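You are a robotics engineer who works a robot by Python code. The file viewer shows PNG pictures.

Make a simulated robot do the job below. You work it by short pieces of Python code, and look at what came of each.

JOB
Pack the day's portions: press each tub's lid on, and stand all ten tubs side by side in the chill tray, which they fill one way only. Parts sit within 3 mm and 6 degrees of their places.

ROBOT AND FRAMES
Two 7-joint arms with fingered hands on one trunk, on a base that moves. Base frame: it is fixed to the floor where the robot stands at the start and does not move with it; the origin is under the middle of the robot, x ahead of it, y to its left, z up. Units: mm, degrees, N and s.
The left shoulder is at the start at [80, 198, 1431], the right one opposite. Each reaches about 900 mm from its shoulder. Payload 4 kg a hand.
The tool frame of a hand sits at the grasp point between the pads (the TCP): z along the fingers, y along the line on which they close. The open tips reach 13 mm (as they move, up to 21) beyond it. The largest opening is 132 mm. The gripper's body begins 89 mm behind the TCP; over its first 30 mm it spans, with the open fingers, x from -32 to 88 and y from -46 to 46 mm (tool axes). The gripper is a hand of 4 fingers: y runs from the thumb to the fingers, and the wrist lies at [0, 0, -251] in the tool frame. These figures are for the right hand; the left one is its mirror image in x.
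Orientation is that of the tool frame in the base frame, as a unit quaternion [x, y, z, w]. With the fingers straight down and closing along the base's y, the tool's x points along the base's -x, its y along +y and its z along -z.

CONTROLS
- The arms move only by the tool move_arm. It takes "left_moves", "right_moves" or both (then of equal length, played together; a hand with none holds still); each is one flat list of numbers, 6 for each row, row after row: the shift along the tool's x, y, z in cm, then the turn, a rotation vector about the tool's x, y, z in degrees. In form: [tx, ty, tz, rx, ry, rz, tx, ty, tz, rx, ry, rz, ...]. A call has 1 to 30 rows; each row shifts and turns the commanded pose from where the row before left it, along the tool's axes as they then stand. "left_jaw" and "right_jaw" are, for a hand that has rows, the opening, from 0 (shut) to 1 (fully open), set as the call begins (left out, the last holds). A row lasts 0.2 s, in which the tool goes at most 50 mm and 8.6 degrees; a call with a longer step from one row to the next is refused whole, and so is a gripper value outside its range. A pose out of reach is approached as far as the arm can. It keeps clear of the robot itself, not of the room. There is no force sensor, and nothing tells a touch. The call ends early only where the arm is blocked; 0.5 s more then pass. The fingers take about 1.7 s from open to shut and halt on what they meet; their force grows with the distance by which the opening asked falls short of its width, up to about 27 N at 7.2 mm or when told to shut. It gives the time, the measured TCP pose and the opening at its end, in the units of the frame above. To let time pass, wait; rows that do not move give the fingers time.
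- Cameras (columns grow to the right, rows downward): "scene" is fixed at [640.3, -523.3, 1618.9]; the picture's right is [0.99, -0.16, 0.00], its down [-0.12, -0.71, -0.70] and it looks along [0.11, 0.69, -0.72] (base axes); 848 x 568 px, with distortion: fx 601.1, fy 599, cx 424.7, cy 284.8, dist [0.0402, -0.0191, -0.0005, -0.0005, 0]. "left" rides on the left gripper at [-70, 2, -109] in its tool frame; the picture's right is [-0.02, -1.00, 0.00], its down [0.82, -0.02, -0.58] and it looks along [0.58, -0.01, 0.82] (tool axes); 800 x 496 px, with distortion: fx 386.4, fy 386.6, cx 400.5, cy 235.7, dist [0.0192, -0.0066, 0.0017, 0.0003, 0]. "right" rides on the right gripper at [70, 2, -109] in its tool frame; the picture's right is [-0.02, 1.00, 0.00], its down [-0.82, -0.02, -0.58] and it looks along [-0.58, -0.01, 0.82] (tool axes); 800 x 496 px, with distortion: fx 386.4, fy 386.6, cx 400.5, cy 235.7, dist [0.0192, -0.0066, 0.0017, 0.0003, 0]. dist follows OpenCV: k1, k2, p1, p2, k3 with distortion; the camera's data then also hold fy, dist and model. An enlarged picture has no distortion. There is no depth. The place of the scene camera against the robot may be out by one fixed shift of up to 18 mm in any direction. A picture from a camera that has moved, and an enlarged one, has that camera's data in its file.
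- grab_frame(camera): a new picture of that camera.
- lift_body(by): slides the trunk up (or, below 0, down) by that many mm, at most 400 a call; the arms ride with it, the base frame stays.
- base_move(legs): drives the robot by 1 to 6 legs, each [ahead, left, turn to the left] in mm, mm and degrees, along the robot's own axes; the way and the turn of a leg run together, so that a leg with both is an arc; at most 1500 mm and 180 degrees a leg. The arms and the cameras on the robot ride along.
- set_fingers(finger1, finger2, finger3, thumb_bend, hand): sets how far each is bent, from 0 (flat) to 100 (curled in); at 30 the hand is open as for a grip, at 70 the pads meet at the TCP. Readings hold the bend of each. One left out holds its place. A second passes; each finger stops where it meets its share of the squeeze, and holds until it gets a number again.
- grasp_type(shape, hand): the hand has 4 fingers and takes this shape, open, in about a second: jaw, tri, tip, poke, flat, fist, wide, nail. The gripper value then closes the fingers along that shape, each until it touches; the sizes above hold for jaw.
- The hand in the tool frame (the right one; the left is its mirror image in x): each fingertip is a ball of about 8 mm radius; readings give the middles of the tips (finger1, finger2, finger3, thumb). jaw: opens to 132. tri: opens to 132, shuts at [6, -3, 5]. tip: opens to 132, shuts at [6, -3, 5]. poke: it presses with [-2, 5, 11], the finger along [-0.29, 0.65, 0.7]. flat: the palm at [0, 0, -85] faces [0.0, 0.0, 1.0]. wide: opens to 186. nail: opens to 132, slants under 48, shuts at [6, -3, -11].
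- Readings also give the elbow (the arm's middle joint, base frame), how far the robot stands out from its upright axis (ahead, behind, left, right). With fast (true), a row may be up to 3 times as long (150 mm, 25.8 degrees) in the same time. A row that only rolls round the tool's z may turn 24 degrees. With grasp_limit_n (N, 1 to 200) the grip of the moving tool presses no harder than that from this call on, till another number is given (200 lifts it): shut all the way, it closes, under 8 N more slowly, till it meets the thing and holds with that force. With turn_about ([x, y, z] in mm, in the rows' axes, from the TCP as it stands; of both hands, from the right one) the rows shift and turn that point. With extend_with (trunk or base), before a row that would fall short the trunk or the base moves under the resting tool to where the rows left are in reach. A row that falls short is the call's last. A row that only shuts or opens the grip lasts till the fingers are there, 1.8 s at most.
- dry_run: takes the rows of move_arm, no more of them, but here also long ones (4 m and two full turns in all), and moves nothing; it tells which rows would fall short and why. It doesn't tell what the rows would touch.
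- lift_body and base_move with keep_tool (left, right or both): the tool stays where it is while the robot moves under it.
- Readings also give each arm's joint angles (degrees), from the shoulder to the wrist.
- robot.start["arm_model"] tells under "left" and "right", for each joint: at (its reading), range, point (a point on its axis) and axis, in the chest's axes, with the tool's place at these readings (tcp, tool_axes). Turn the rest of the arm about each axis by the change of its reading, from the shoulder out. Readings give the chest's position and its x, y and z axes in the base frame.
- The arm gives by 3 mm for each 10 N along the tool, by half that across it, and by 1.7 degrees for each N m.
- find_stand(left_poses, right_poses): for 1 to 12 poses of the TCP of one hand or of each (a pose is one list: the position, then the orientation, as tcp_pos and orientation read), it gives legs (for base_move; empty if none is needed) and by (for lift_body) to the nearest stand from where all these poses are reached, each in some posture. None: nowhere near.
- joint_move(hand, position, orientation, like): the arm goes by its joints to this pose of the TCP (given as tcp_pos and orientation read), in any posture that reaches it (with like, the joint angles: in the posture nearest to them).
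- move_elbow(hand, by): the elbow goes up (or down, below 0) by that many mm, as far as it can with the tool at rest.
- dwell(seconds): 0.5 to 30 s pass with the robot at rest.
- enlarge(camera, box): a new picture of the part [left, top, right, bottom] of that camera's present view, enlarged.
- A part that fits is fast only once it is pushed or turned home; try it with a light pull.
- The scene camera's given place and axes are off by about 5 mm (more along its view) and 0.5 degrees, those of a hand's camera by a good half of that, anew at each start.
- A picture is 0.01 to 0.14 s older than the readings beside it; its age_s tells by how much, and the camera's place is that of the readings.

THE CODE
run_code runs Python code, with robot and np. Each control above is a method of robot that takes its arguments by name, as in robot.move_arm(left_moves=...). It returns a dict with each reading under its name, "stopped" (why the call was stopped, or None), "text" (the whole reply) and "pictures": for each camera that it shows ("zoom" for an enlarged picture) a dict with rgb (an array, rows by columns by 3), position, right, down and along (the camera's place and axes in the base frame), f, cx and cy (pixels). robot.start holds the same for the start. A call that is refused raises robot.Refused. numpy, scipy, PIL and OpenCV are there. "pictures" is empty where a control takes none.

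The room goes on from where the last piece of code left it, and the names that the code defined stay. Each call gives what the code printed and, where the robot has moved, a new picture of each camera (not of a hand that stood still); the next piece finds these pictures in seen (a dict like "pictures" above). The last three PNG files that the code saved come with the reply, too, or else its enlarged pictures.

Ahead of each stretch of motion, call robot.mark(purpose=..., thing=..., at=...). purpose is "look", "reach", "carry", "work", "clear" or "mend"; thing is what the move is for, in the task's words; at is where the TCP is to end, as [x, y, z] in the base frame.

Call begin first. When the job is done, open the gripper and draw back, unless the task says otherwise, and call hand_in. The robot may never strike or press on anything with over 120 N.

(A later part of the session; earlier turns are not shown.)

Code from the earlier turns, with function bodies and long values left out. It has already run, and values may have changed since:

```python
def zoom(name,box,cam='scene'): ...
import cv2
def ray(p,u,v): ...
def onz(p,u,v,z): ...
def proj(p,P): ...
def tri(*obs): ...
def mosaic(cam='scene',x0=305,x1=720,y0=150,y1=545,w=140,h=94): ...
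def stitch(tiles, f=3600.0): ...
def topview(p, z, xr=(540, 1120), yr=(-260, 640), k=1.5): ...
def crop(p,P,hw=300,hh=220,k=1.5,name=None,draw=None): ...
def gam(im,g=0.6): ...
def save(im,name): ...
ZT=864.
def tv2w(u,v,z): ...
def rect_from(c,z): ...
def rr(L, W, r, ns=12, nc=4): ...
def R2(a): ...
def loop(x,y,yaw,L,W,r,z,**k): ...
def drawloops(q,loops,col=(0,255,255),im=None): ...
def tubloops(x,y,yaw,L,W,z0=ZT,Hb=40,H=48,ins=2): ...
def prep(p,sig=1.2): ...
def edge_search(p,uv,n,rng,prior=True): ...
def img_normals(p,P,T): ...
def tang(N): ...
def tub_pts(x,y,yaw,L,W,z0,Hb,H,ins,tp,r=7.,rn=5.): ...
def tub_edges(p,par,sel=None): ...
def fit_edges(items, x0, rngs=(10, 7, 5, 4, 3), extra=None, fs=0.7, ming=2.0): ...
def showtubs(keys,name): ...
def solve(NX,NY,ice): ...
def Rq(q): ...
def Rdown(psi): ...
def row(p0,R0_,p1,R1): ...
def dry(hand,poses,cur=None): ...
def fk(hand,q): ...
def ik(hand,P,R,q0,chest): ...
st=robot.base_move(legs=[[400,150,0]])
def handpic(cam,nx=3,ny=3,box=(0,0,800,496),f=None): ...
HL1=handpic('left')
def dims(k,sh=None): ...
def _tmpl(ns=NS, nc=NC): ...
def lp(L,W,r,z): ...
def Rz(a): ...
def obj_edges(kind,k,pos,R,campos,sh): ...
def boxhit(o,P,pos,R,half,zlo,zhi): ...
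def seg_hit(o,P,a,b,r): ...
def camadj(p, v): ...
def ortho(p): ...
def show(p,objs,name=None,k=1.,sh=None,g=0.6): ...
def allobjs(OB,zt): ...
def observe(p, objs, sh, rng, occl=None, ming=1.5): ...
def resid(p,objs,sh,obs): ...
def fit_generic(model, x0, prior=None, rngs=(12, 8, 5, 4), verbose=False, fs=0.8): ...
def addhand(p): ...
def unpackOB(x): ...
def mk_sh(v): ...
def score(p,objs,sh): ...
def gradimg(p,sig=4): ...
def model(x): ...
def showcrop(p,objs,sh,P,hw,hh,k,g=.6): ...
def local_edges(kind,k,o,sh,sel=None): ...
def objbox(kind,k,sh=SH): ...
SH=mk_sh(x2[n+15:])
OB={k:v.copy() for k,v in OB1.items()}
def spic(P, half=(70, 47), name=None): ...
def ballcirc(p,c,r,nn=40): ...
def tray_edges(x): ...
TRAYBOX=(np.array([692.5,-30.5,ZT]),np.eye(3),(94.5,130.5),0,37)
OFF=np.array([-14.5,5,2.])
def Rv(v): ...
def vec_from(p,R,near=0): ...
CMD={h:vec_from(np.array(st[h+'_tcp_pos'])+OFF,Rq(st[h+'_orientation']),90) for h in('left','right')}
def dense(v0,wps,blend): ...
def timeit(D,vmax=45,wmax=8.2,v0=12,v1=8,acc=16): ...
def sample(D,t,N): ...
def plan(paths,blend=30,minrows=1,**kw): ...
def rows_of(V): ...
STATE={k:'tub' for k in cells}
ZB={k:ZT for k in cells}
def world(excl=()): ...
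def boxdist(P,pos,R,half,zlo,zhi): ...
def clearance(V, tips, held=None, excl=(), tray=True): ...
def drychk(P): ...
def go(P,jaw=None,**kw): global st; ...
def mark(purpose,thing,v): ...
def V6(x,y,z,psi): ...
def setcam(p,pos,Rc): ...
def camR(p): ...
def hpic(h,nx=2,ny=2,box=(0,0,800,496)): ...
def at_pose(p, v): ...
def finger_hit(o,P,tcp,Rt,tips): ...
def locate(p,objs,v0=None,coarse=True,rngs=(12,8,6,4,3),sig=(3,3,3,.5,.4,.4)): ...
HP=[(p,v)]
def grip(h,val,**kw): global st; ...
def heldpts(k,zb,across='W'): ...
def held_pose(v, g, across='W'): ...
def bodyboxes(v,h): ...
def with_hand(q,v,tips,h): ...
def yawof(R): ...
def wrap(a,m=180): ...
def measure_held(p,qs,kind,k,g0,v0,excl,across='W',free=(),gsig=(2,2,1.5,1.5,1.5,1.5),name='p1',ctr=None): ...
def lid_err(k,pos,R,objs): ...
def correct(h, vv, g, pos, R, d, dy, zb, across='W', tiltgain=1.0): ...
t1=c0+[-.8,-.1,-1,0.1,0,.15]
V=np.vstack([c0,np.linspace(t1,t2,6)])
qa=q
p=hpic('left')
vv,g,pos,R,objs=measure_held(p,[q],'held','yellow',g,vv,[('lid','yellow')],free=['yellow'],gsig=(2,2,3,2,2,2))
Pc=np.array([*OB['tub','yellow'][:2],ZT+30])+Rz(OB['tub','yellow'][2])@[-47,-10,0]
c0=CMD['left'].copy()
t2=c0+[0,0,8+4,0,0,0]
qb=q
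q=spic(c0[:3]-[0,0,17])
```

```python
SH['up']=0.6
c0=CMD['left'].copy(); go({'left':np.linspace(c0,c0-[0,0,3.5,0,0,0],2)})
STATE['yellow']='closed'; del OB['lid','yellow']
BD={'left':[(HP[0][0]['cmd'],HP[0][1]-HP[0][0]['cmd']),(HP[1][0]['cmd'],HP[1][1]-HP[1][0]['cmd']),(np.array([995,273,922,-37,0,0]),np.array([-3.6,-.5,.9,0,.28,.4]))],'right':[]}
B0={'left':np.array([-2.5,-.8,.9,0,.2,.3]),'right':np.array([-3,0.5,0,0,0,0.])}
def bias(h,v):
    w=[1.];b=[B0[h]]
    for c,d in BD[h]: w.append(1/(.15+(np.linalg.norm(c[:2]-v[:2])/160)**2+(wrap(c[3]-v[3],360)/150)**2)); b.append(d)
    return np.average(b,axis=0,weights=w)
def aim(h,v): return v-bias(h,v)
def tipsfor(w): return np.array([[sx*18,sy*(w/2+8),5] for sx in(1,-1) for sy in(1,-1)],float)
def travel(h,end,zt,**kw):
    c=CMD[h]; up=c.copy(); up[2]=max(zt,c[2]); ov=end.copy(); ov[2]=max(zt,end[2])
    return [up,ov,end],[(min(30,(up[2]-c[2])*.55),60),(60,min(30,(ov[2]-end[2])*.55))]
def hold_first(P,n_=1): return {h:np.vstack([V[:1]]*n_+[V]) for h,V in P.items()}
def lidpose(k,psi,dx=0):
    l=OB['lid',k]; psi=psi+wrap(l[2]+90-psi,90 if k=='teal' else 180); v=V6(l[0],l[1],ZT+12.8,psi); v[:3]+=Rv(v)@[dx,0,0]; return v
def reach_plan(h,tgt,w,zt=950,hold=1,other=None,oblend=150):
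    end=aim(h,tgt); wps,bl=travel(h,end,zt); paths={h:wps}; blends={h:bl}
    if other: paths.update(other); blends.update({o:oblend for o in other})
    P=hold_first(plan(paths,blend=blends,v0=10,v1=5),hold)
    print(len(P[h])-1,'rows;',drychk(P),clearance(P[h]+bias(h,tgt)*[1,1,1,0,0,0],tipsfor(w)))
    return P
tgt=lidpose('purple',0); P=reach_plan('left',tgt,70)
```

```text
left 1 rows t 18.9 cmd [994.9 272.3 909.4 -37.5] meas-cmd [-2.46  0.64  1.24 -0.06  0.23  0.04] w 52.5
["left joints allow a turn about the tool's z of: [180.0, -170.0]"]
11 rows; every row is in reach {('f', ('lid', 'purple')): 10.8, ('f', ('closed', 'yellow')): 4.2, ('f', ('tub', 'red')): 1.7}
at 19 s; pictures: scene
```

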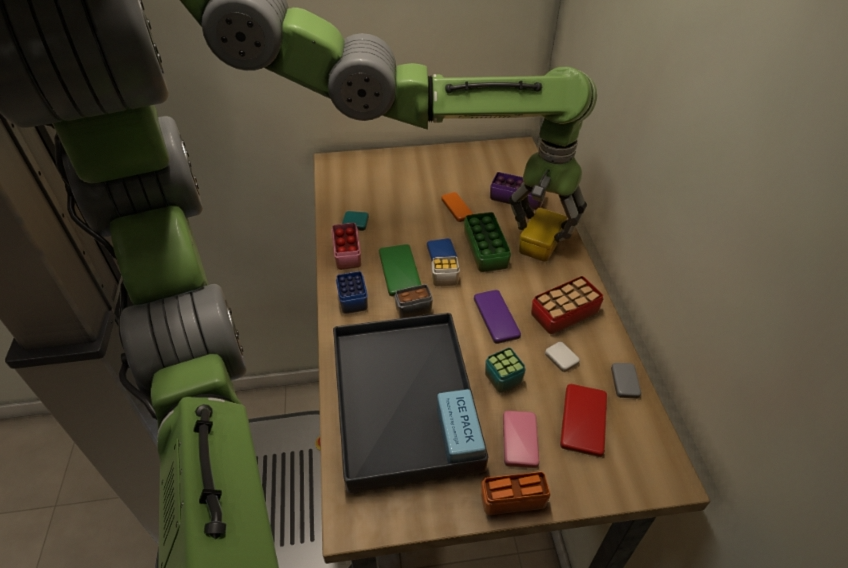

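```python
p_,v_=HP[1]
for uv in[(334,231),(885,252),(170,329)]:
    q_=at_pose(p_,v_); o,d_=ray(q_,uv[0]/.8,uv[1]/.8); o=Rv(v_).T@(o-v_[:3]); d_=Rv(v_).T@d_; print((o+d_*(-28-o[0])/d_[0]).round(1))
def fingerballs(tips):
    out=[]
    for t in np.array(tips,float):
        sg=np.sign(t[1]); a=abs(t[1]); k1=np.array([t[0],sg*(a+6+(43.5-a)*.25),-19]); k2=np.array([t[0],sg*(56.5-(43.5-a)*.3),-49])
        out+=[[*t,8.3],[*((t+k1)/2),8.5],[*k1,10],[*((k1+k2)/2),10],[*k2,12]]
    return np.array(out)
def clearance(V,tips,held=None,excl=(),tray=True,lim=8):
    Vd=np.vstack([np.linspace(a,b,6)[:-1] for a,b in zip(V[:-1],V[1:])]+[V[-1:]]); res={}
    bx={(kd,k):(pos,R,(dims(k)[0]/2,dims(k)[1]/2),0,objbox(kd,k)[2]) for kd,k,pos,R in world(excl)}
    if tray is True: bx['tray']=TRAYBOX
    elif tray: bx.update(tray)
    F=fingerballs(tips); Rs=[Rv(v) for v in Vd]
    for nm,pts,r in(('f',F[:,:3],F[:,3]),('h',held,0)):
        if pts is None: continue
        P=np.vstack([v[:3]+pts@R.T for v,R in zip(Vd,Rs)]); rr_=np.tile(r,len(Vd)) if nm=='f' else 0
        for key,b in bx.items():
            d=(boxdist(P,*b)-rr_).min()
            if d<lim: res[nm,key]=round(float(d),1)
    return res
def split(P,i): return {h:V[:i+1] for h,V in P.items()},{h:V[i:] for h,V in P.items()}
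def leave_and_reach(h,tgt,w0,w1,thing0,thing1,zt=950,other=None,oblend=150,run=False):
    # open to w0 and rise, then travel to tgt while the fingers go to w1
    end=aim(h,tgt); wps,bl=travel(h,end,zt); paths={h:wps}; blends={h:bl}
    if other: paths.update(other); blends.update({o:oblend for o in other})
    P=hold_first(plan(paths,blend=blends,v0=10,v1=5),1); b=bias(h,tgt)*[1,1,1,0,0,0]
    i=int(np.argmax(P[h][:,2]>=min(zt,CMD[h][2]+25)-3)); A,B=split(P,i)
    print(len(P[h])-1,'rows;',drychk(P),'| up',clearance(A[h]+bias(h,CMD[h])*[1,1,1,0,0,0],tipsfor(w0)),'| on',clearance(B[h]+b,tipsfor(w1)))
    if run:
        if w1>=w0-1:
            mark('reach',thing1,end); return go(P,jaw={h:w1/132})
        mark('clear',thing0,A[h][-1])
        if not go(A,jaw={h:w0/132}): return False
        mark('reach',thing1,end); return go(B,jaw={h:w1/132})
leave_and_reach('left',tgt,68,58,'yellow tub','purple lid')
```

```text
[-28.   45.8 -18.5]
[-28.  -39.4 -21.4]
[-28.   53.  -48.1]
11 rows; every row is in reach | up {('f', ('closed', 'yellow')): 4.4} | on {('f', ('lid', 'purple')): 5.6, ('f', ('tub', 'red')): -1.4}
at 19 s; pictures: scene
```

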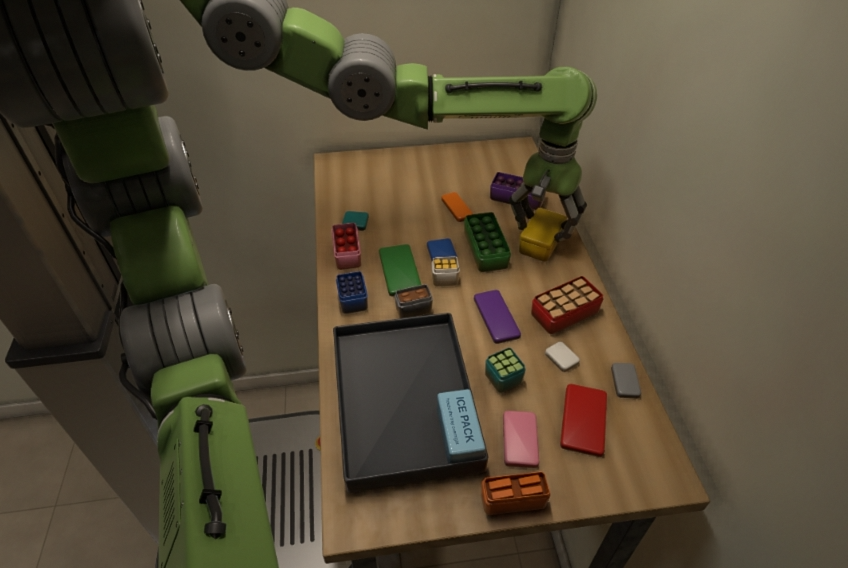

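```python
def clear_at(v,w,excl=(),h_=60,**k):
    return clearance(np.array([v+[0,0,h_,0,0,0],v+[0,0,h_/2,0,0,0],v]),tipsfor(w),excl=excl,**k)
for dx in(-10,-5,0,5,10):
    print(dx,lidpose('purple',0,dx)[:2],[clear_at(lidpose('purple',0,dx),w,[('lid','purple')]) for w in(58,54)])
for k in('blue','green','teal','white','gray','red','pink','orange'):
    print(k,clear_at(lidpose(k,0),dims(k)[1]+12,[('lid',k)]))
```

```text
-10 [866.5   96.82] [{('f', ('tub', 'red')): 0.4}, {('f', ('tub', 'red')): 1.4}]
-5 [865.92 101.78] [{('f', ('tub', 'red')): -0.6}, {('f', ('tub', 'red')): 0.3}]
0 [865.34 106.75] [{('f', ('tub', 'red')): -1.7}, {('f', ('tub', 'red')): -0.8}]
5 [864.77 111.72] [{('f', ('tub', 'red')): -2.7}, {('f', ('tub', 'red')): -1.8}]
10 [864.19 116.68] [{('f', ('tub', 'red')): -3.6}, {('f', ('tub', 'red')): -2.8}]
blue {('f', ('tub', 'green')): -5.1}
green {('f', ('tub', 'pink')): 2.7, ('f', ('tub', 'blue')): 8.0, ('f', ('tub', 'white')): -6.0}
teal {}
white {}
gray {('f', ('lid', 'red')): -2.1}
red {}
pink {('f', 'tray'): -2.6}
orange {}
at 19 s; pictures: none, as the robot has not moved
```

```python
p=hpic('left'); q=spic(CMD['left'][:3]+[0,0,20],(62,42))
vv,sd,e=locate(p,world([('tub','yellow')]),CMD['left']+bias('left',CMD['left'])); print(vv-CMD['left'],e)
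save(gam(p['rgb'],.5),'p1'); save(gam(q['rgb'],.5),'p2')
```

```text
[-3.28  0.29  1.37 -0.17  0.26  0.26] (37, 0.17, 1.0)
at 19 s; pictures: p1.png, p2.png
```

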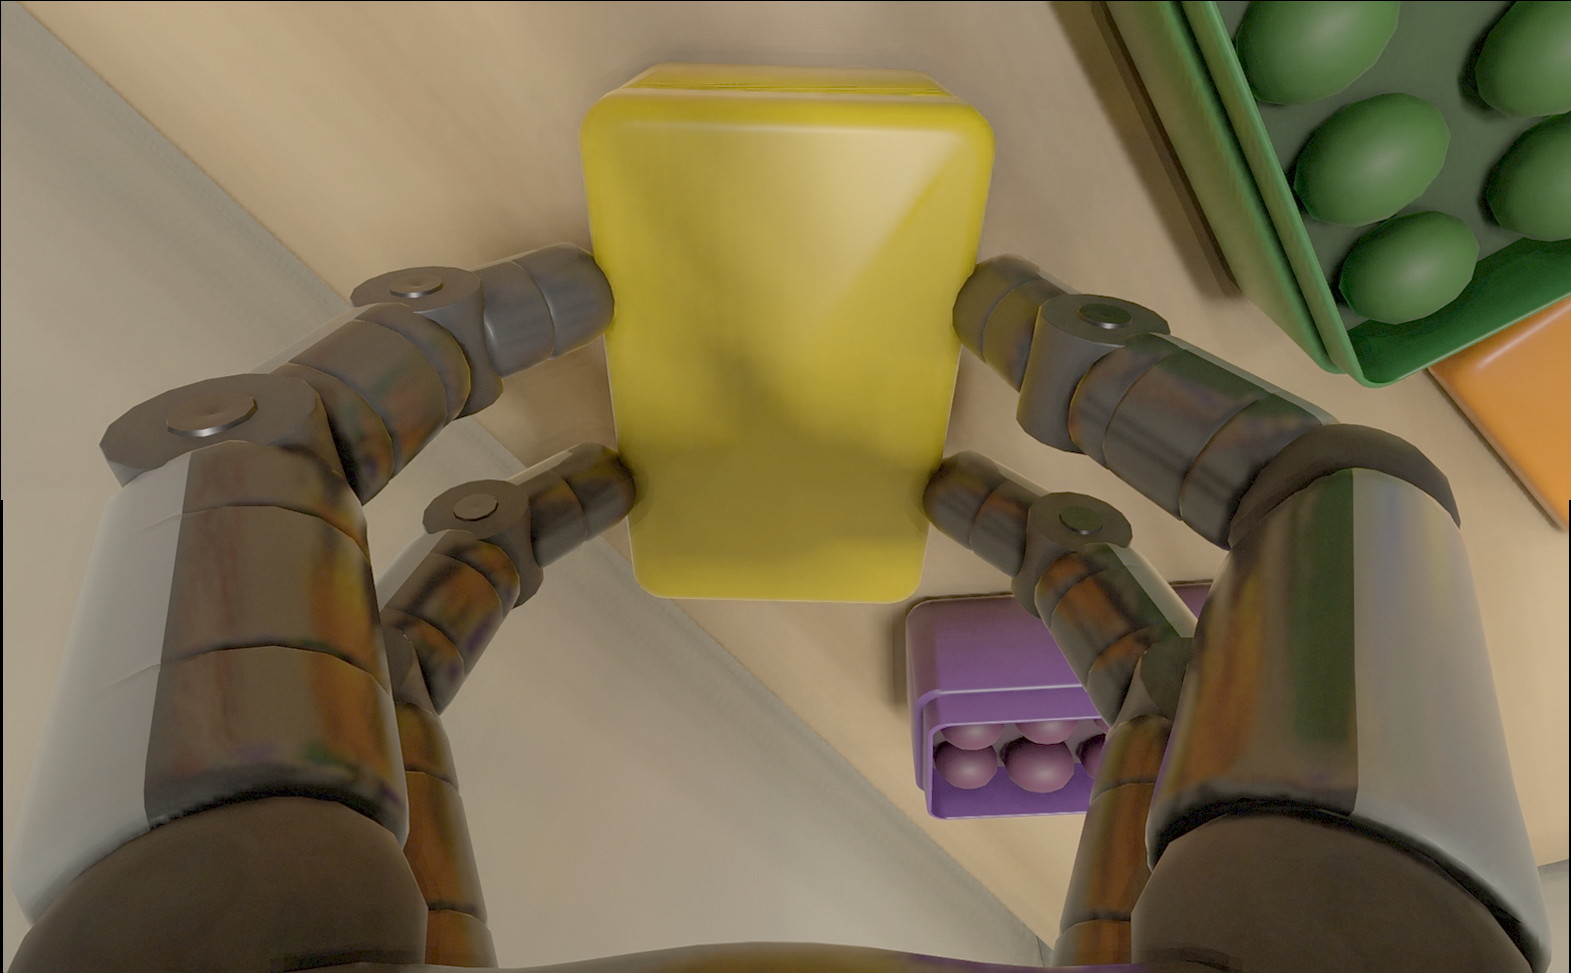

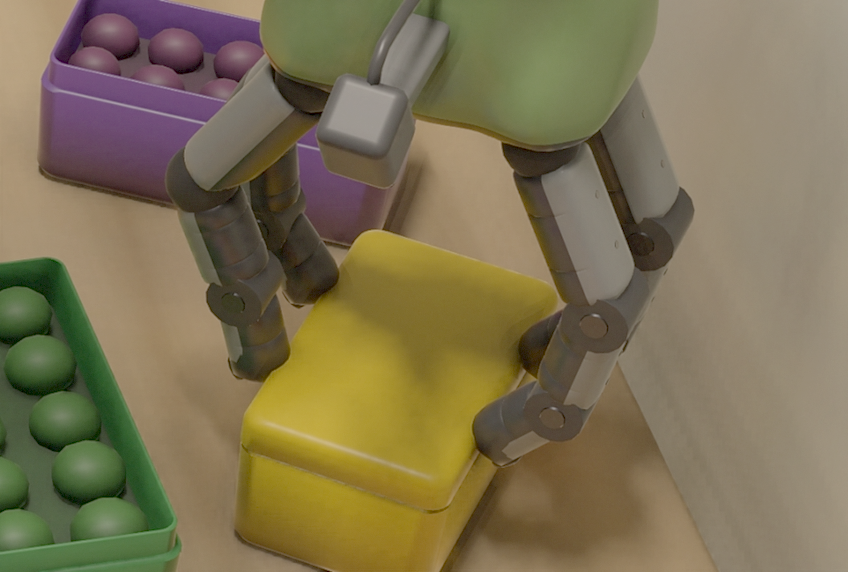

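```python
pp=at_pose(p,vv)
for a,b in[((416,286),(552,417)),((1105,316),(232,304)),((211,411),(594,326))]:
    X,e=tri((pp,*a),(q,*b)); print((Rv(vv).T@(X-vv[:3])).round(1),np.round(e,2))
def onx(uv,x):
    o,d_=ray(pp,*uv); o=Rv(vv).T@(o-vv[:3]); d_=Rv(vv).T@d_; return (o+d_*(x-o[0])/d_[0]).round(1)
print(onx((476,506),8.5),onx((1081,519),8.5)); print(onx((352,298),-27),onx((482,290),-27),onx((100,445),-28),onx((322,400),-28))
```

```text
[-26.4  48.3 -14. ] [0.06 0.06]
[-26.1 -40.8 -17.2] [0.29 0.29]
[-27.4  53.9 -47.3] [0.1 0.1]
[  8.5  47.1 -16. ] [  8.5 -47.  -16. ]
[-27.   53.8 -19.5] [-27.   38.8 -16.1] [-28.  59. -54.] [-28.   44.1 -45.7]
at 19 s; pictures: none, as the robot has not moved
```

```python
def onx2(pp,vv,uv,x):
    o,d_=ray(pp,*uv); o=Rv(vv).T@(o-vv[:3]); d_=Rv(vv).T@d_; return (o+d_*(x-o[0])/d_[0]).round(1)
print([onx2(at_pose(*HP[0]),HP[0][1],np.array(uv)/.8,8.5) for uv in[(345,410),(902,421)]])
v_=V6(768,388.5,987.6,89.4); HL1['h']='left'; print([onx2(at_pose(HL1,v_),v_,np.array(uv)/.7,8.5) for uv in[(345,530),(1265,550)]],onx2(at_pose(HL1,v_),v_,np.array((155,440))/.7,-27.4))
def fingerballs(tips):
    out=[]
    for t in np.array(tips,float):
        sg=np.sign(t[1]); a=abs(t[1]); dl=np.interp(a,[8,22,34,43.5,74],[20,16.5,13.5,11,0])
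        k1=np.array([t[0],sg*(a+dl),5-np.sqrt(24.7**2-dl**2)]); k2=np.array([t[0],sg*np.interp(a,[8,34,43.5,74],[44,54,57.5,64]),-48])
        out+=[[*t,8.3],[*((t+k1)/2),8.3],[*k1,9],[*(k1*.67+k2*.33),9],[*(k1*.33+k2*.67),9.5],[*k2,11]]
    return np.array(out)
def clear_t(V,w0,w1,excl=(),held=None,rate=85,**k):
    # as clearance, with the fingers on their way from w0 to w1
    res={}
    for i in range(len(V)-1):
        for t in(.2*i+.15,.2*i+.5):
            w=w0+np.clip(w1-w0,-rate*(t-.15)*.7,rate*t)
            for key,d in clearance(V[i:i+2],tipsfor(w),held,excl,**k).items(): res[key]=min(res.get(key,99),d)
    return res
def lidpose(k,psi,dx=0,dy=0,across='W'):
    l=OB['lid',k]; psi=psi+wrap(l[2]+(90 if across=='W' else 0)-psi,90 if k=='teal' else 180); v=V6(l[0],l[1],ZT+12.8,psi); v[:3]+=Rv(v)@[dx,dy,0]; return v
def reach1(h,tgt,w1,zt=952,other=None,oblend=150,excl=(),hold=1,**k):
    end=aim(h,tgt); wps,bl=travel(h,end,zt); paths={h:wps}; blends={h:bl}
    if other: paths.update(other); blends.update({o:oblend for o in other})
    P=hold_first(plan(paths,blend=blends,v0=10,v1=5),hold); b=np.linspace(bias(h,CMD[h]),bias(h,tgt),len(P[h]))*[1,1,1,0,0,0]
    print(len(P[h])-1,'rows;',drychk(P),clear_t(P[h]+b,st[h+'_gripper_width'],w1,excl,**k))
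    return P
tgt=lidpose('purple',-80,across='L'); P=reach1('left',tgt,118)
```

```text
[array([  8.5,  53.3, -17.8]), array([  8.5, -53.7, -17.5])]
[array([  8.5,  68.2, -19.4]), array([  8.5, -68.9, -19.4])] [-27.4  58.2 -50.4]
12 rows; every row is in reach {('f', ('closed', 'yellow')): 3.1, ('f', ('tub', 'green')): 6.7, ('f', ('lid', 'purple')): 5.6}
at 19 s; pictures: scene
```

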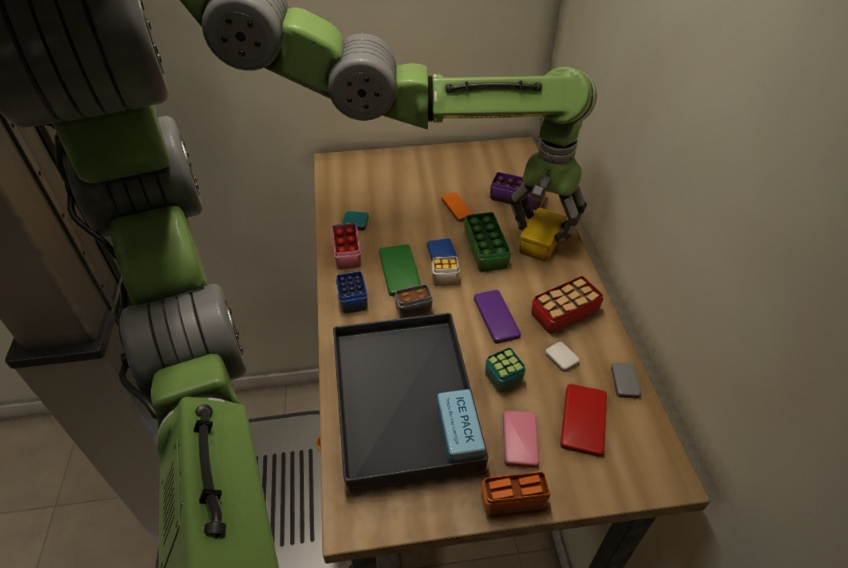

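```python
def fingerballs(tips):
    out=[]
    for t in np.array(tips,float):
        sg=np.sign(t[1]); a=abs(t[1]); dl=np.interp(a,[8,22,34,43.5,60,74],[19,16,13.2,10,2.5,-5.5])
        k1=np.array([t[0],sg*(a+dl),5-np.sqrt(24.7**2-dl**2)]); k2=np.array([t[0],sg*np.interp(a,[8,34,43.5,74],[44,54,57,58.5]),-48])
        out+=[[*t,8.3],[*((t+k1)/2),8.3],[*k1,9],[*(k1*.67+k2*.33),9],[*(k1*.33+k2*.67),9.5],[*k2,11]]
    return np.array(out)
mark('reach','purple lid',tgt); go(P,jaw={'left':118/132})
def check_grasp(h,kinds=None,pic=True):
    p=hpic(h); v,sd,e=locate(p,world(),CMD[h]+bias(h,CMD[h])); print('hand-cmd',(v-CMD[h]).round(2),e,'true',v.round(1)); HP.append((p,v))
    if pic:
        q=at_pose(p,v); im=show(q,world()); im=drawloops(q,[ballcirc(q,v[:3]+Rv(v)@t,8) for t in p['tips']],im=im,col=(255,0,255)); save(cv2.resize(im,None,fx=.7,fy=.7,interpolation=cv2.INTER_AREA),'p1')
    return v
def refit(k,pics=None,sig=(3,3,2),name=None):
    # pose of a standing tub from a sharp scene picture
    v=OB['tub',k]; q=spic([v[0],v[1],ZB[k]+25],(50,38)); q['boxes']=[TRAYBOX]; q['hands']=[]
    for h in CMD:
        vv=CMD[h]+bias(h,CMD[h]); q['hands'].append((vv[:3],Rv(vv),np.array(st[h+'_fingertips']))); q['boxes']+=bodyboxes(vv,h)
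    oc=world([('tub',k)])
    ob=lambda x:[(STATE[k],k,np.array([v[0]+x[0],v[1]+x[1],ZB[k]]),Rz(v[2]+x[2]))]
    x,sd,e=fit_generic(lambda x:[(pp,ob(x),SH,oc) for pp in [q]+(pics or [])],np.zeros(3),prior=lambda x:x/np.array(sig),rngs=(12,9,6,4,3))
    print('refit',k,x.round(2),sd.round(2),e)
    if name: save(show(q,ob(x)),name)
    OB['tub',k]=v+x
refit('yellow',name='p2')
v=check_grasp('left'); print(v-tgt)
```

```text
left 12 rows t 23.4 cmd [868.  107.5 875.9 -83.4] meas-cmd [-1.98 -0.35  0.91 -0.09  0.1   0.1 ] w 117.4
["left joints allow a turn about the tool's z of: [150.0, -190.0]"]
refit yellow [ 0.1   0.53 -0.01] [0.41 0.72 1.08] (11, 0.18, 1.0)
hand-cmd [-2.52 -0.2   1.81  0.01  0.44  0.56] (130, 0.4, 0.99) true [865.5 107.3 877.7 -83.4   0.2   0.2]
[0.12 0.6  0.91 0.02 0.24 0.23]
at 23 s; pictures: scene, left, p2.png, p1.png
```

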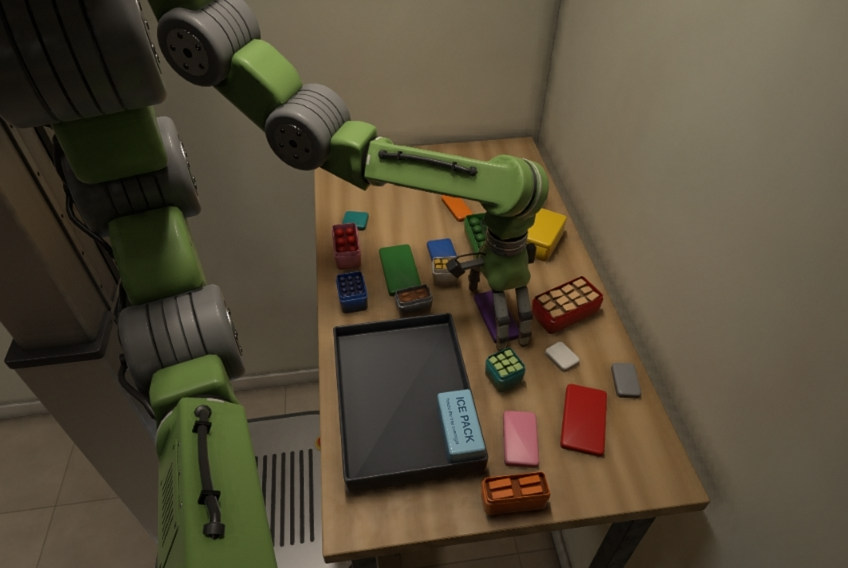

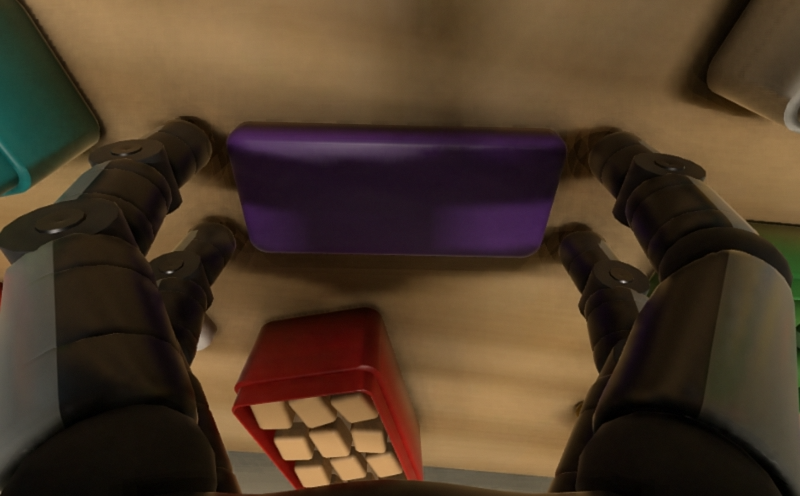

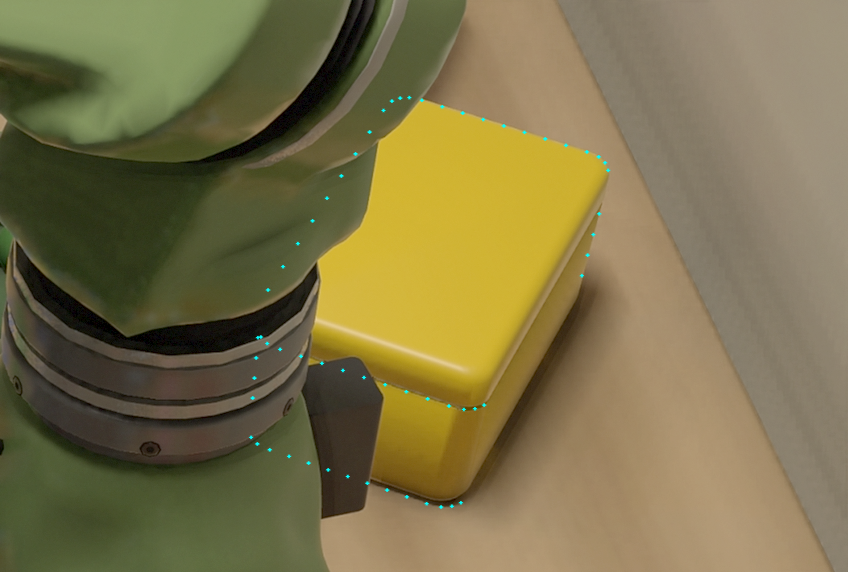

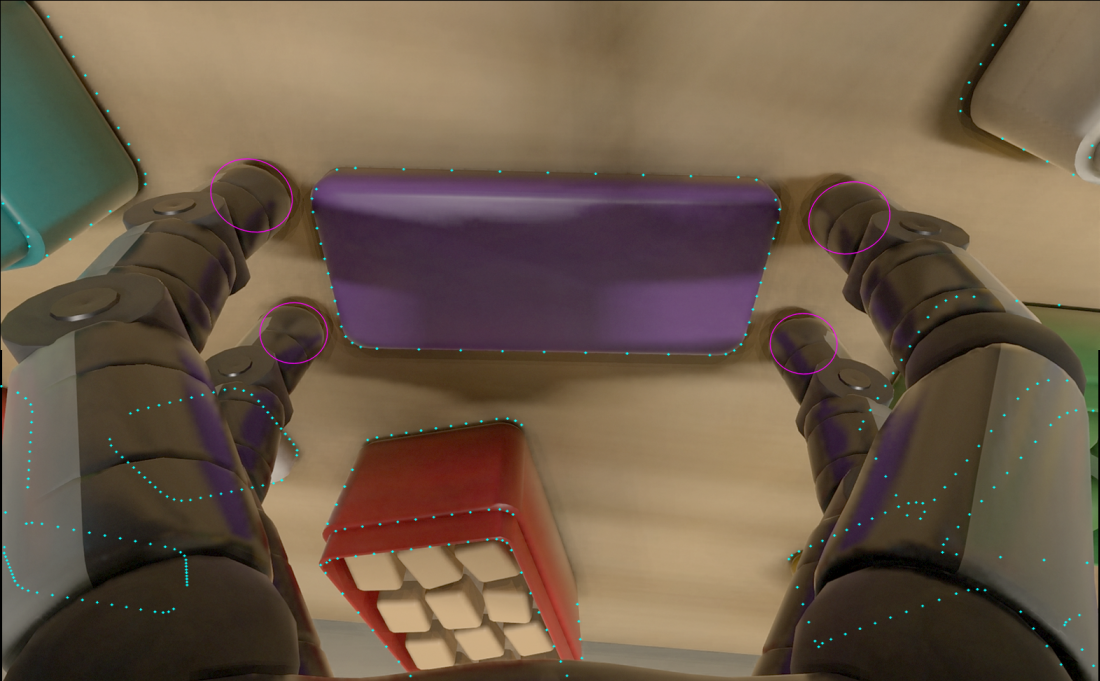

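```python
def carry_lid(h,k,psi,across='W',g0=None,zt=955,gap=4.,other=None,oblend=150,run=True,via=None):
    global CUR
    g0=np.array([0,0,12.8,0,0,0.]) if g0 is None else np.array(g0,float)
    t=OB['tub',k]; psi=psi+wrap(t[2]+(90 if across=='W' else 0)-psi,90 if k=='teal' else 180)
    tg=V6(t[0],t[1],ZT+SH['H']+gap,psi); tg[:3]-=Rv(tg)@g0[:3]; end=aim(h,tg)
    wps,bl=travel(h,end,zt)
    if via is not None: wps.insert(1,via); bl.insert(1,(120,120))
    paths={h:wps}; blends={h:bl}
    if other: paths.update(other); blends.update({o:oblend for o in other})
    P=plan(paths,blend=blends,v0=8,v1=5); b=np.linspace(bias(h,CMD[h]),bias(h,tg),len(P[h]))*[1,1,1,0,0,0]
    hp=heldpts(k,0,across)+g0[:3]; dr=drychk(P); cl=clearance(P[h]+b,st[h+'_fingertips'],hp,excl=[('lid',k)])
    print(len(P[h])-1,'rows;',dr,cl); CUR=dict(h=h,k=k,across=across,g=g0)
    if not run or 'every row' not in dr: return False
    mark('carry',k+' lid',end); return go(P)
def look_lid(first=True,gsig=(2,2,1.5,1.5,1.5,1.5),v0=None):
    h,k=CUR['h'],CUR['k']; p=hpic(h); t=OB['tub',k]; q=spic([t[0],t[1],ZT+40])
    v0=CMD[h]+bias(h,CMD[h]) if v0 is None else v0
    vv,g,pos,R,objs=measure_held(p,[q],'held',k,CUR['g'],v0,[('lid',k)],across=CUR['across'],free=[k],gsig=gsig)
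    d,dy=lid_err(k,pos,R,objs); CUR.update(vv=vv,g=g,pos=pos,R=R,d=d,dy=dy,q=q,p=p)
    if first: BD[h].append((CMD[h].copy(),vv-CMD[h]))
BD['left'].append((CMD['left'].copy(),v-CMD['left']))
grip('left',0)
if carry_lid('left','purple',-30,'L',g0=[0,0,13.4,0,0,0]): look_lid()
```

```text
t 25.0 w 99.5 [[-17.8, 57.8, 5.2], [18.0, 58.3, 6.0], [18.0, -57.2, 4.7], [-18.0, -58.0, 6.2]] None
12 rows; every row is in reach {('f', ('tub', 'purple')): 2.2, ('h', ('tub', 'purple')): 2.1}
left 12 rows t 28.3 cmd [987.  411.3 921.7 -30.4] meas-cmd [-0.17  0.11  1.13 -0.08 -0.01  0.09] w 98.8
["left joints allow a turn about the tool's z of: [170.0, -180.0]"]
hand-cmd [-0.27  0.41  1.84  0.12 -0.38  0.57] g [-0.49 -0.18 13.66 -0.21  0.74 -0.05] free [-0.03 -0.12  0.  ] (206, 0.26, 1.0)
sd [0.23 0.24 0.2  0.12 0.28 0.15 0.09 0.11 0.13 0.3  0.31 0.2 ]
to go: xy [-2.06 -0.78] lid bottom over table 45.86 yaw -0.18 tilt [-0.35  0.08]
at 28 s; pictures: scene, left, p1.png, p2.png
```

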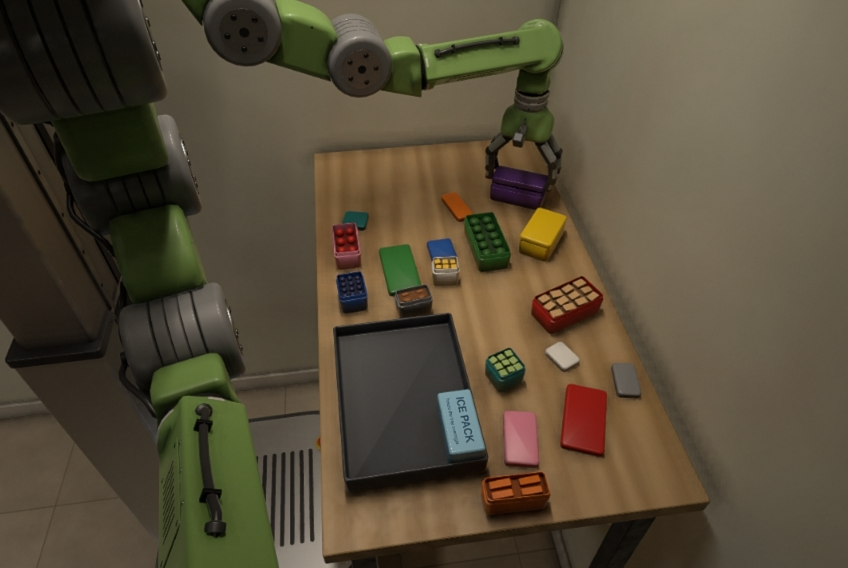

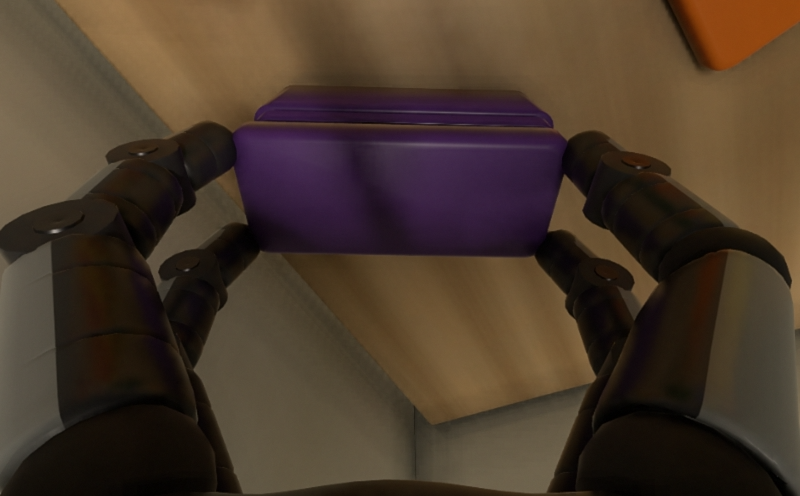

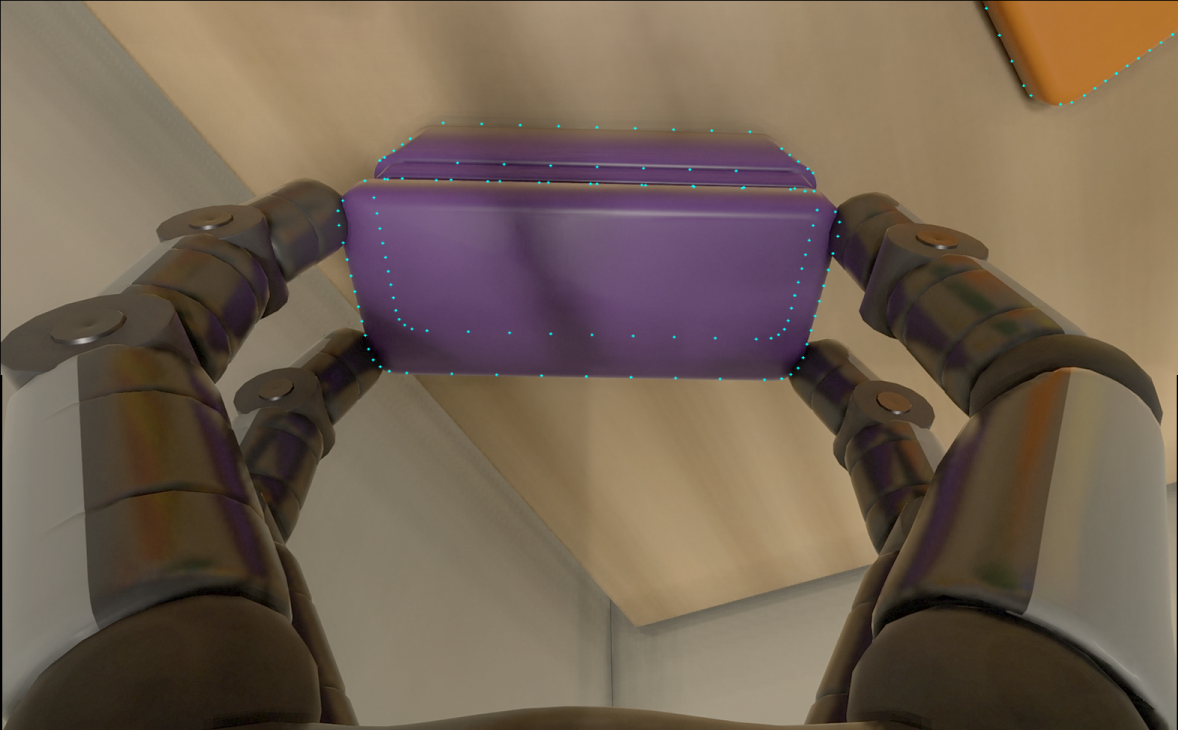

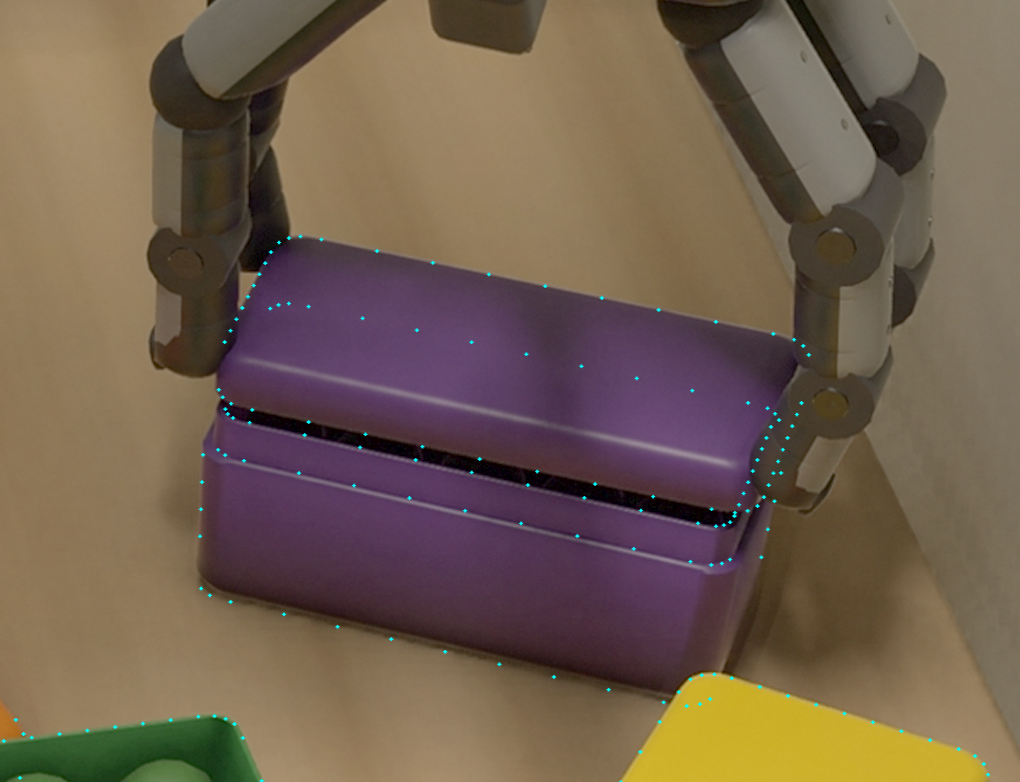

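```python
def adjust(gap=1.5,tiltgain=.6):
    C=CUR; h=C['h']; c0=CMD[h].copy(); t1=correct(h,C['vv'],C['g'],C['pos'],C['R'],C['d'],C['dy'],ZT+SH['H']+gap,C['across'],tiltgain)
    go({h:np.linspace(c0,t1,2)}); look_lid(False,v0=C['vv']+t1-c0)
def press(over=7.5):
    C=CUR; h=C['h']; c0=CMD[h].copy(); zb=C['pos'][2]
    t1=correct(h,C['vv'],C['g'],C['pos'],C['R'],C['d'],C['dy'],max(zb-1.5,min(zb,ZT+SH['H']+1.2)),C['across'],.5)
    t2=t1.copy(); t2[2]=c0[2]-(zb-ZT-33.9)-over
    mark('work',C['k']+' lid',t2); go({h:np.vstack([c0,np.linspace(t1,t2,6)])})
    v0=C['vv']+t2-c0+[0,0,over-1,0,0,0]; p=hpic(h); t=OB['tub',C['k']]; q=spic([t[0],t[1],ZT+35])
    vv,g,pos,R,objs=measure_held(p,[q],'held',C['k'],C['g']-[0,0,1,0,0,0],v0,[('lid',C['k'])],across=C['across'],free=[C['k']],gsig=(2,2,3,2,2,2))
    lid_err(C['k'],pos,R,objs); save(gam(crop(q,pos,250,170,2)['rgb']),'p2'); C.update(pos2=pos,vv2=vv,over=over)
adjust()
```

```text
left 1 rows t 28.9 cmd [985.  410.5 918.5 -30.6] meas-cmd [-3.16 -0.1   2.05  0.1  -0.06 -0.12] w 98.8
["left joints allow a turn about the tool's z of: [170.0, -180.0]"]
hand-cmd [-4.51  2.34 -4.64  0.17  0.07  0.74] g [-0.68 -0.11 13.79  0.02  2.99 -0.04] free [-0.01 -0.1   0.  ] (169, 0.33, 0.99)
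sd [0.39 0.5  0.48 0.18 0.34 0.25 0.12 0.18 0.16 0.54 0.6  0.41]
to go: xy [ 4.34 -1.82] lid bottom over table 36.12 yaw -0.03 tilt [-0.91 -2.48]
at 29 s; pictures: scene, left, p1.png, p2.png
```

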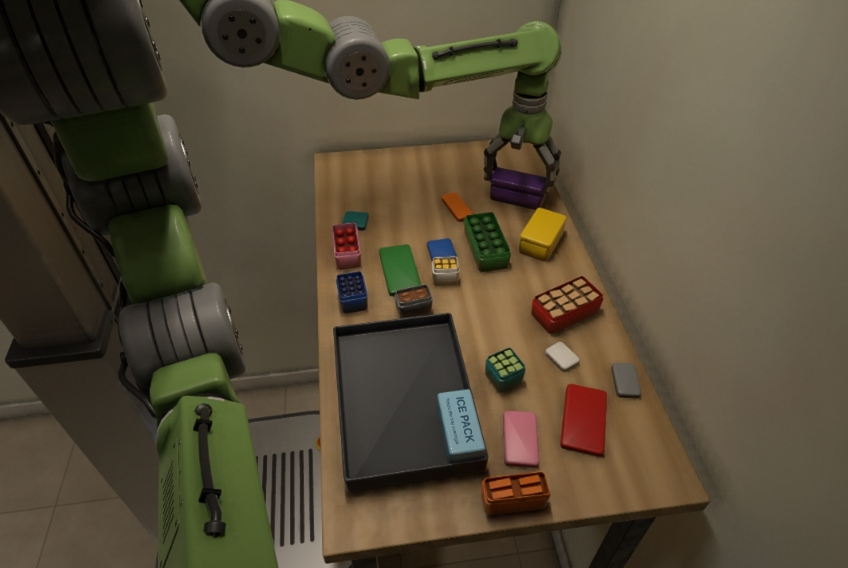

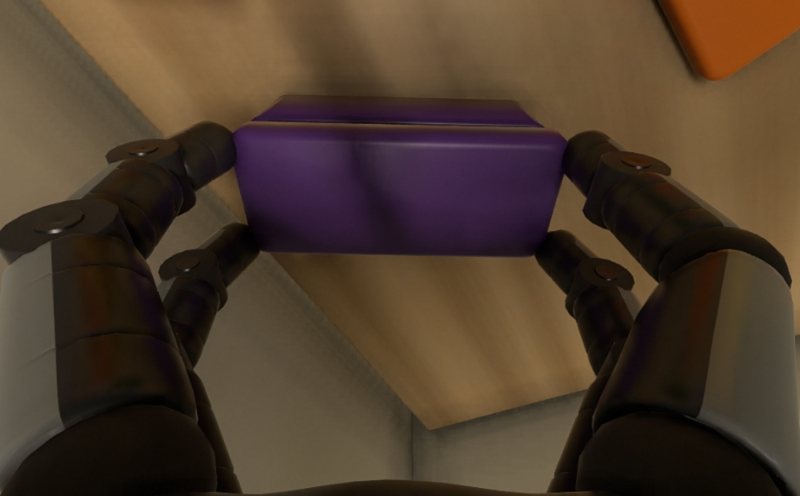

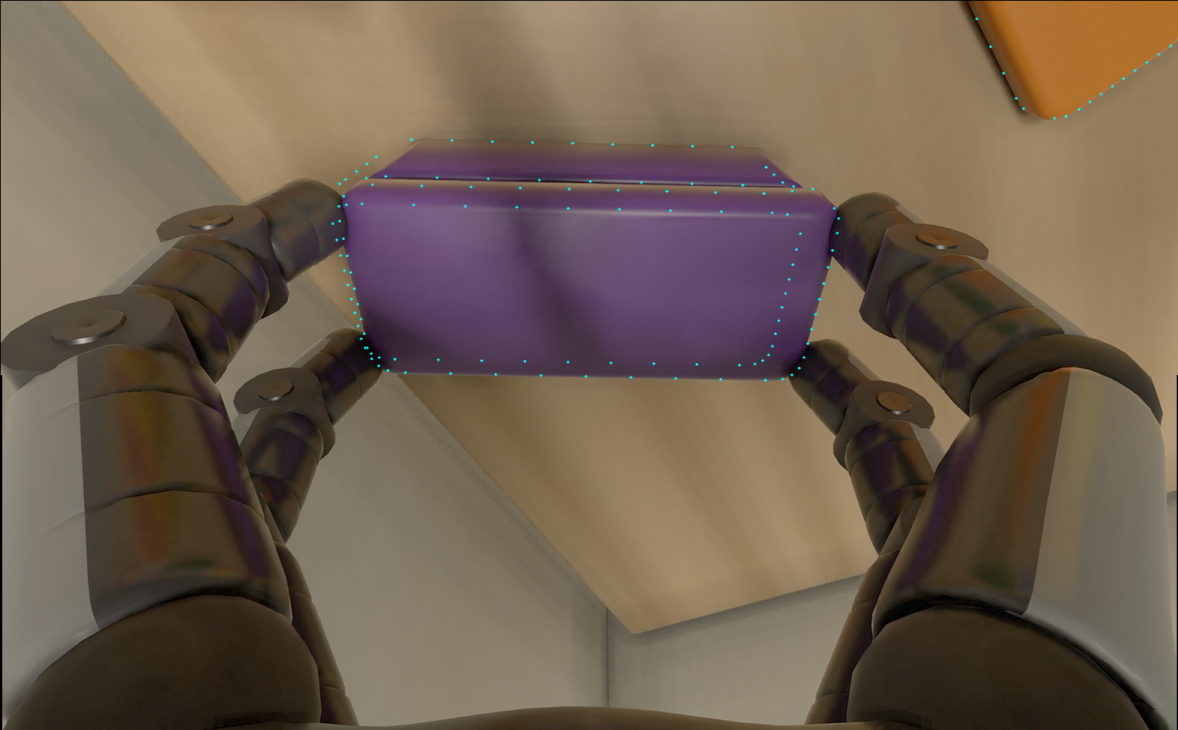

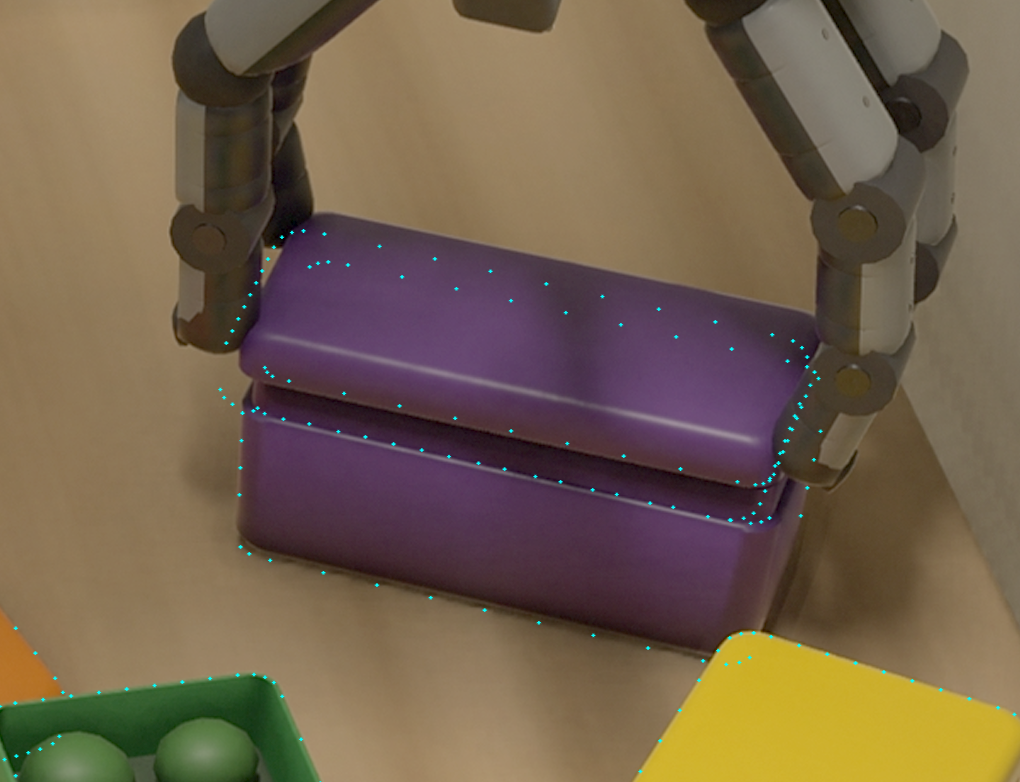

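```python
def reading(h): return vec_from(np.array(st[h+'_tcp_pos'])+OFF,Rq(st[h+'_orientation']),CMD[h][3])
def quality(m):
    tot=0
    for p,objs,sh,oc in m:
        ob=observe(p,objs,sh,3,oc); r=resid(p,objs,sh,ob); w=np.concatenate([o[3] for o in ob if o is not None]+[np.zeros(0)])
        tot+=(w*np.exp(-.5*(r/np.maximum(w,1e-3)/.8)**2)).sum()
    return tot
RB={'left':np.array([-.3,-.4,-.2,0,0,.25]),'right':np.zeros(6)}
def measure_held(p,qs,kind,k,g0,v0,excl,across='W',free=(),gsig=(2,2,1.5,1.5,1.5,1.5),name='p1',ctr=None,fsig=(.15,.15,.1)):
    h=p['h']; stat=world(excl); vr=reading(h)+RB[h]
    fi=[i for i,o in enumerate(stat) if o[1] in free and o[0]!='lid']
    def model(x):
        vv=vr+x[:6]; ho=(kind,k,*held_pose(vv,g0+x[6:12],across)); so=list(stat)
        for j,i in enumerate(fi):
            d=x[12+3*j:15+3*j]; o=so[i]; so[i]=(o[0],o[1],o[2]+[d[0],d[1],0],Rz(d[2])@o[3])
        return [(at_pose(p,vv),so+[ho],SH,[])]+[(with_hand(q,vv,p['tips'],h),so+[ho],SH,[]) for q in qs]
    sig=np.r_[1.3,1.3,1.3,.25,.3,.3,gsig,list(fsig)*len(fi)]; best=[]
    for dv in(np.zeros(3),(v0-vr)[:3],[1.5,0,0],[-1.5,0,0],[0,1.5,0],[0,-1.5,0],[0,0,1.2],[0,0,-1.2]):
        x0=np.zeros(len(sig)); x0[:3]=dv
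        x,sd,e=fit_generic(model,x0,prior=lambda x:x/sig,rngs=(8,6,4,3,3))
        best.append((quality(model(x))-((x/sig)**2).sum()*.5,x,sd,e))
    best.sort(key=lambda b:-b[0]); _,x,sd,e=best[0]
    print('scores',[(round(b[0]),round(float(np.abs(b[1]-x)[:3].max()),1)) for b in best])
    m=model(x); vv=vr+x[:6]; g=g0+x[6:12]; pos,R=held_pose(vv,g,across)
    print('hand-cmd',(vv-p['cmd']).round(2),'hand-read',(vv-reading(h)).round(2),'g',g.round(2),'free',x[12:].round(2),e,'sd',sd[:3].round(2))
    a=show(m[0][0],m[0][1]); a=cv2.resize(a,None,fx=.7*1571/a.shape[1],fy=.7*1571/a.shape[1],interpolation=cv2.INTER_AREA); save(a,name)
    if qs: save(showcrop(m[1][0],m[1][1],SH,pos if ctr is None else ctr,280,210,1.6),'p2')
    return vv,g,pos,R,m[0][1]
CUR['g']=np.array([-0.49,-0.18,13.66,-0.21,0.74,-0.05])
look_lid(False,gsig=(.2,.2,.2,.3,.3,.2))
```

```text
scores [(103, 0.0), (103, 0.0), (103, 0.0), (103, 0.0), (103, 0.0), (101, 0.1), (101, 0.1), (101, 0.1)]
hand-cmd [-1.93 -0.84  2.77  0.11 -0.37  0.11] hand-read [ 1.22 -0.74  0.72  0.01 -0.31  0.23] g [-0.5  -0.17 13.64 -0.19  0.61 -0.02] free [-0.   -0.05  0.01] (180, 0.26, 1.0) sd [0.22 0.24 0.2 ]
to go: xy [1.58 1.33] lid bottom over table 43.68 yaw 0.04 tilt [-0.51  0.13]
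at 29 s; pictures: p1.png, p2.png
```

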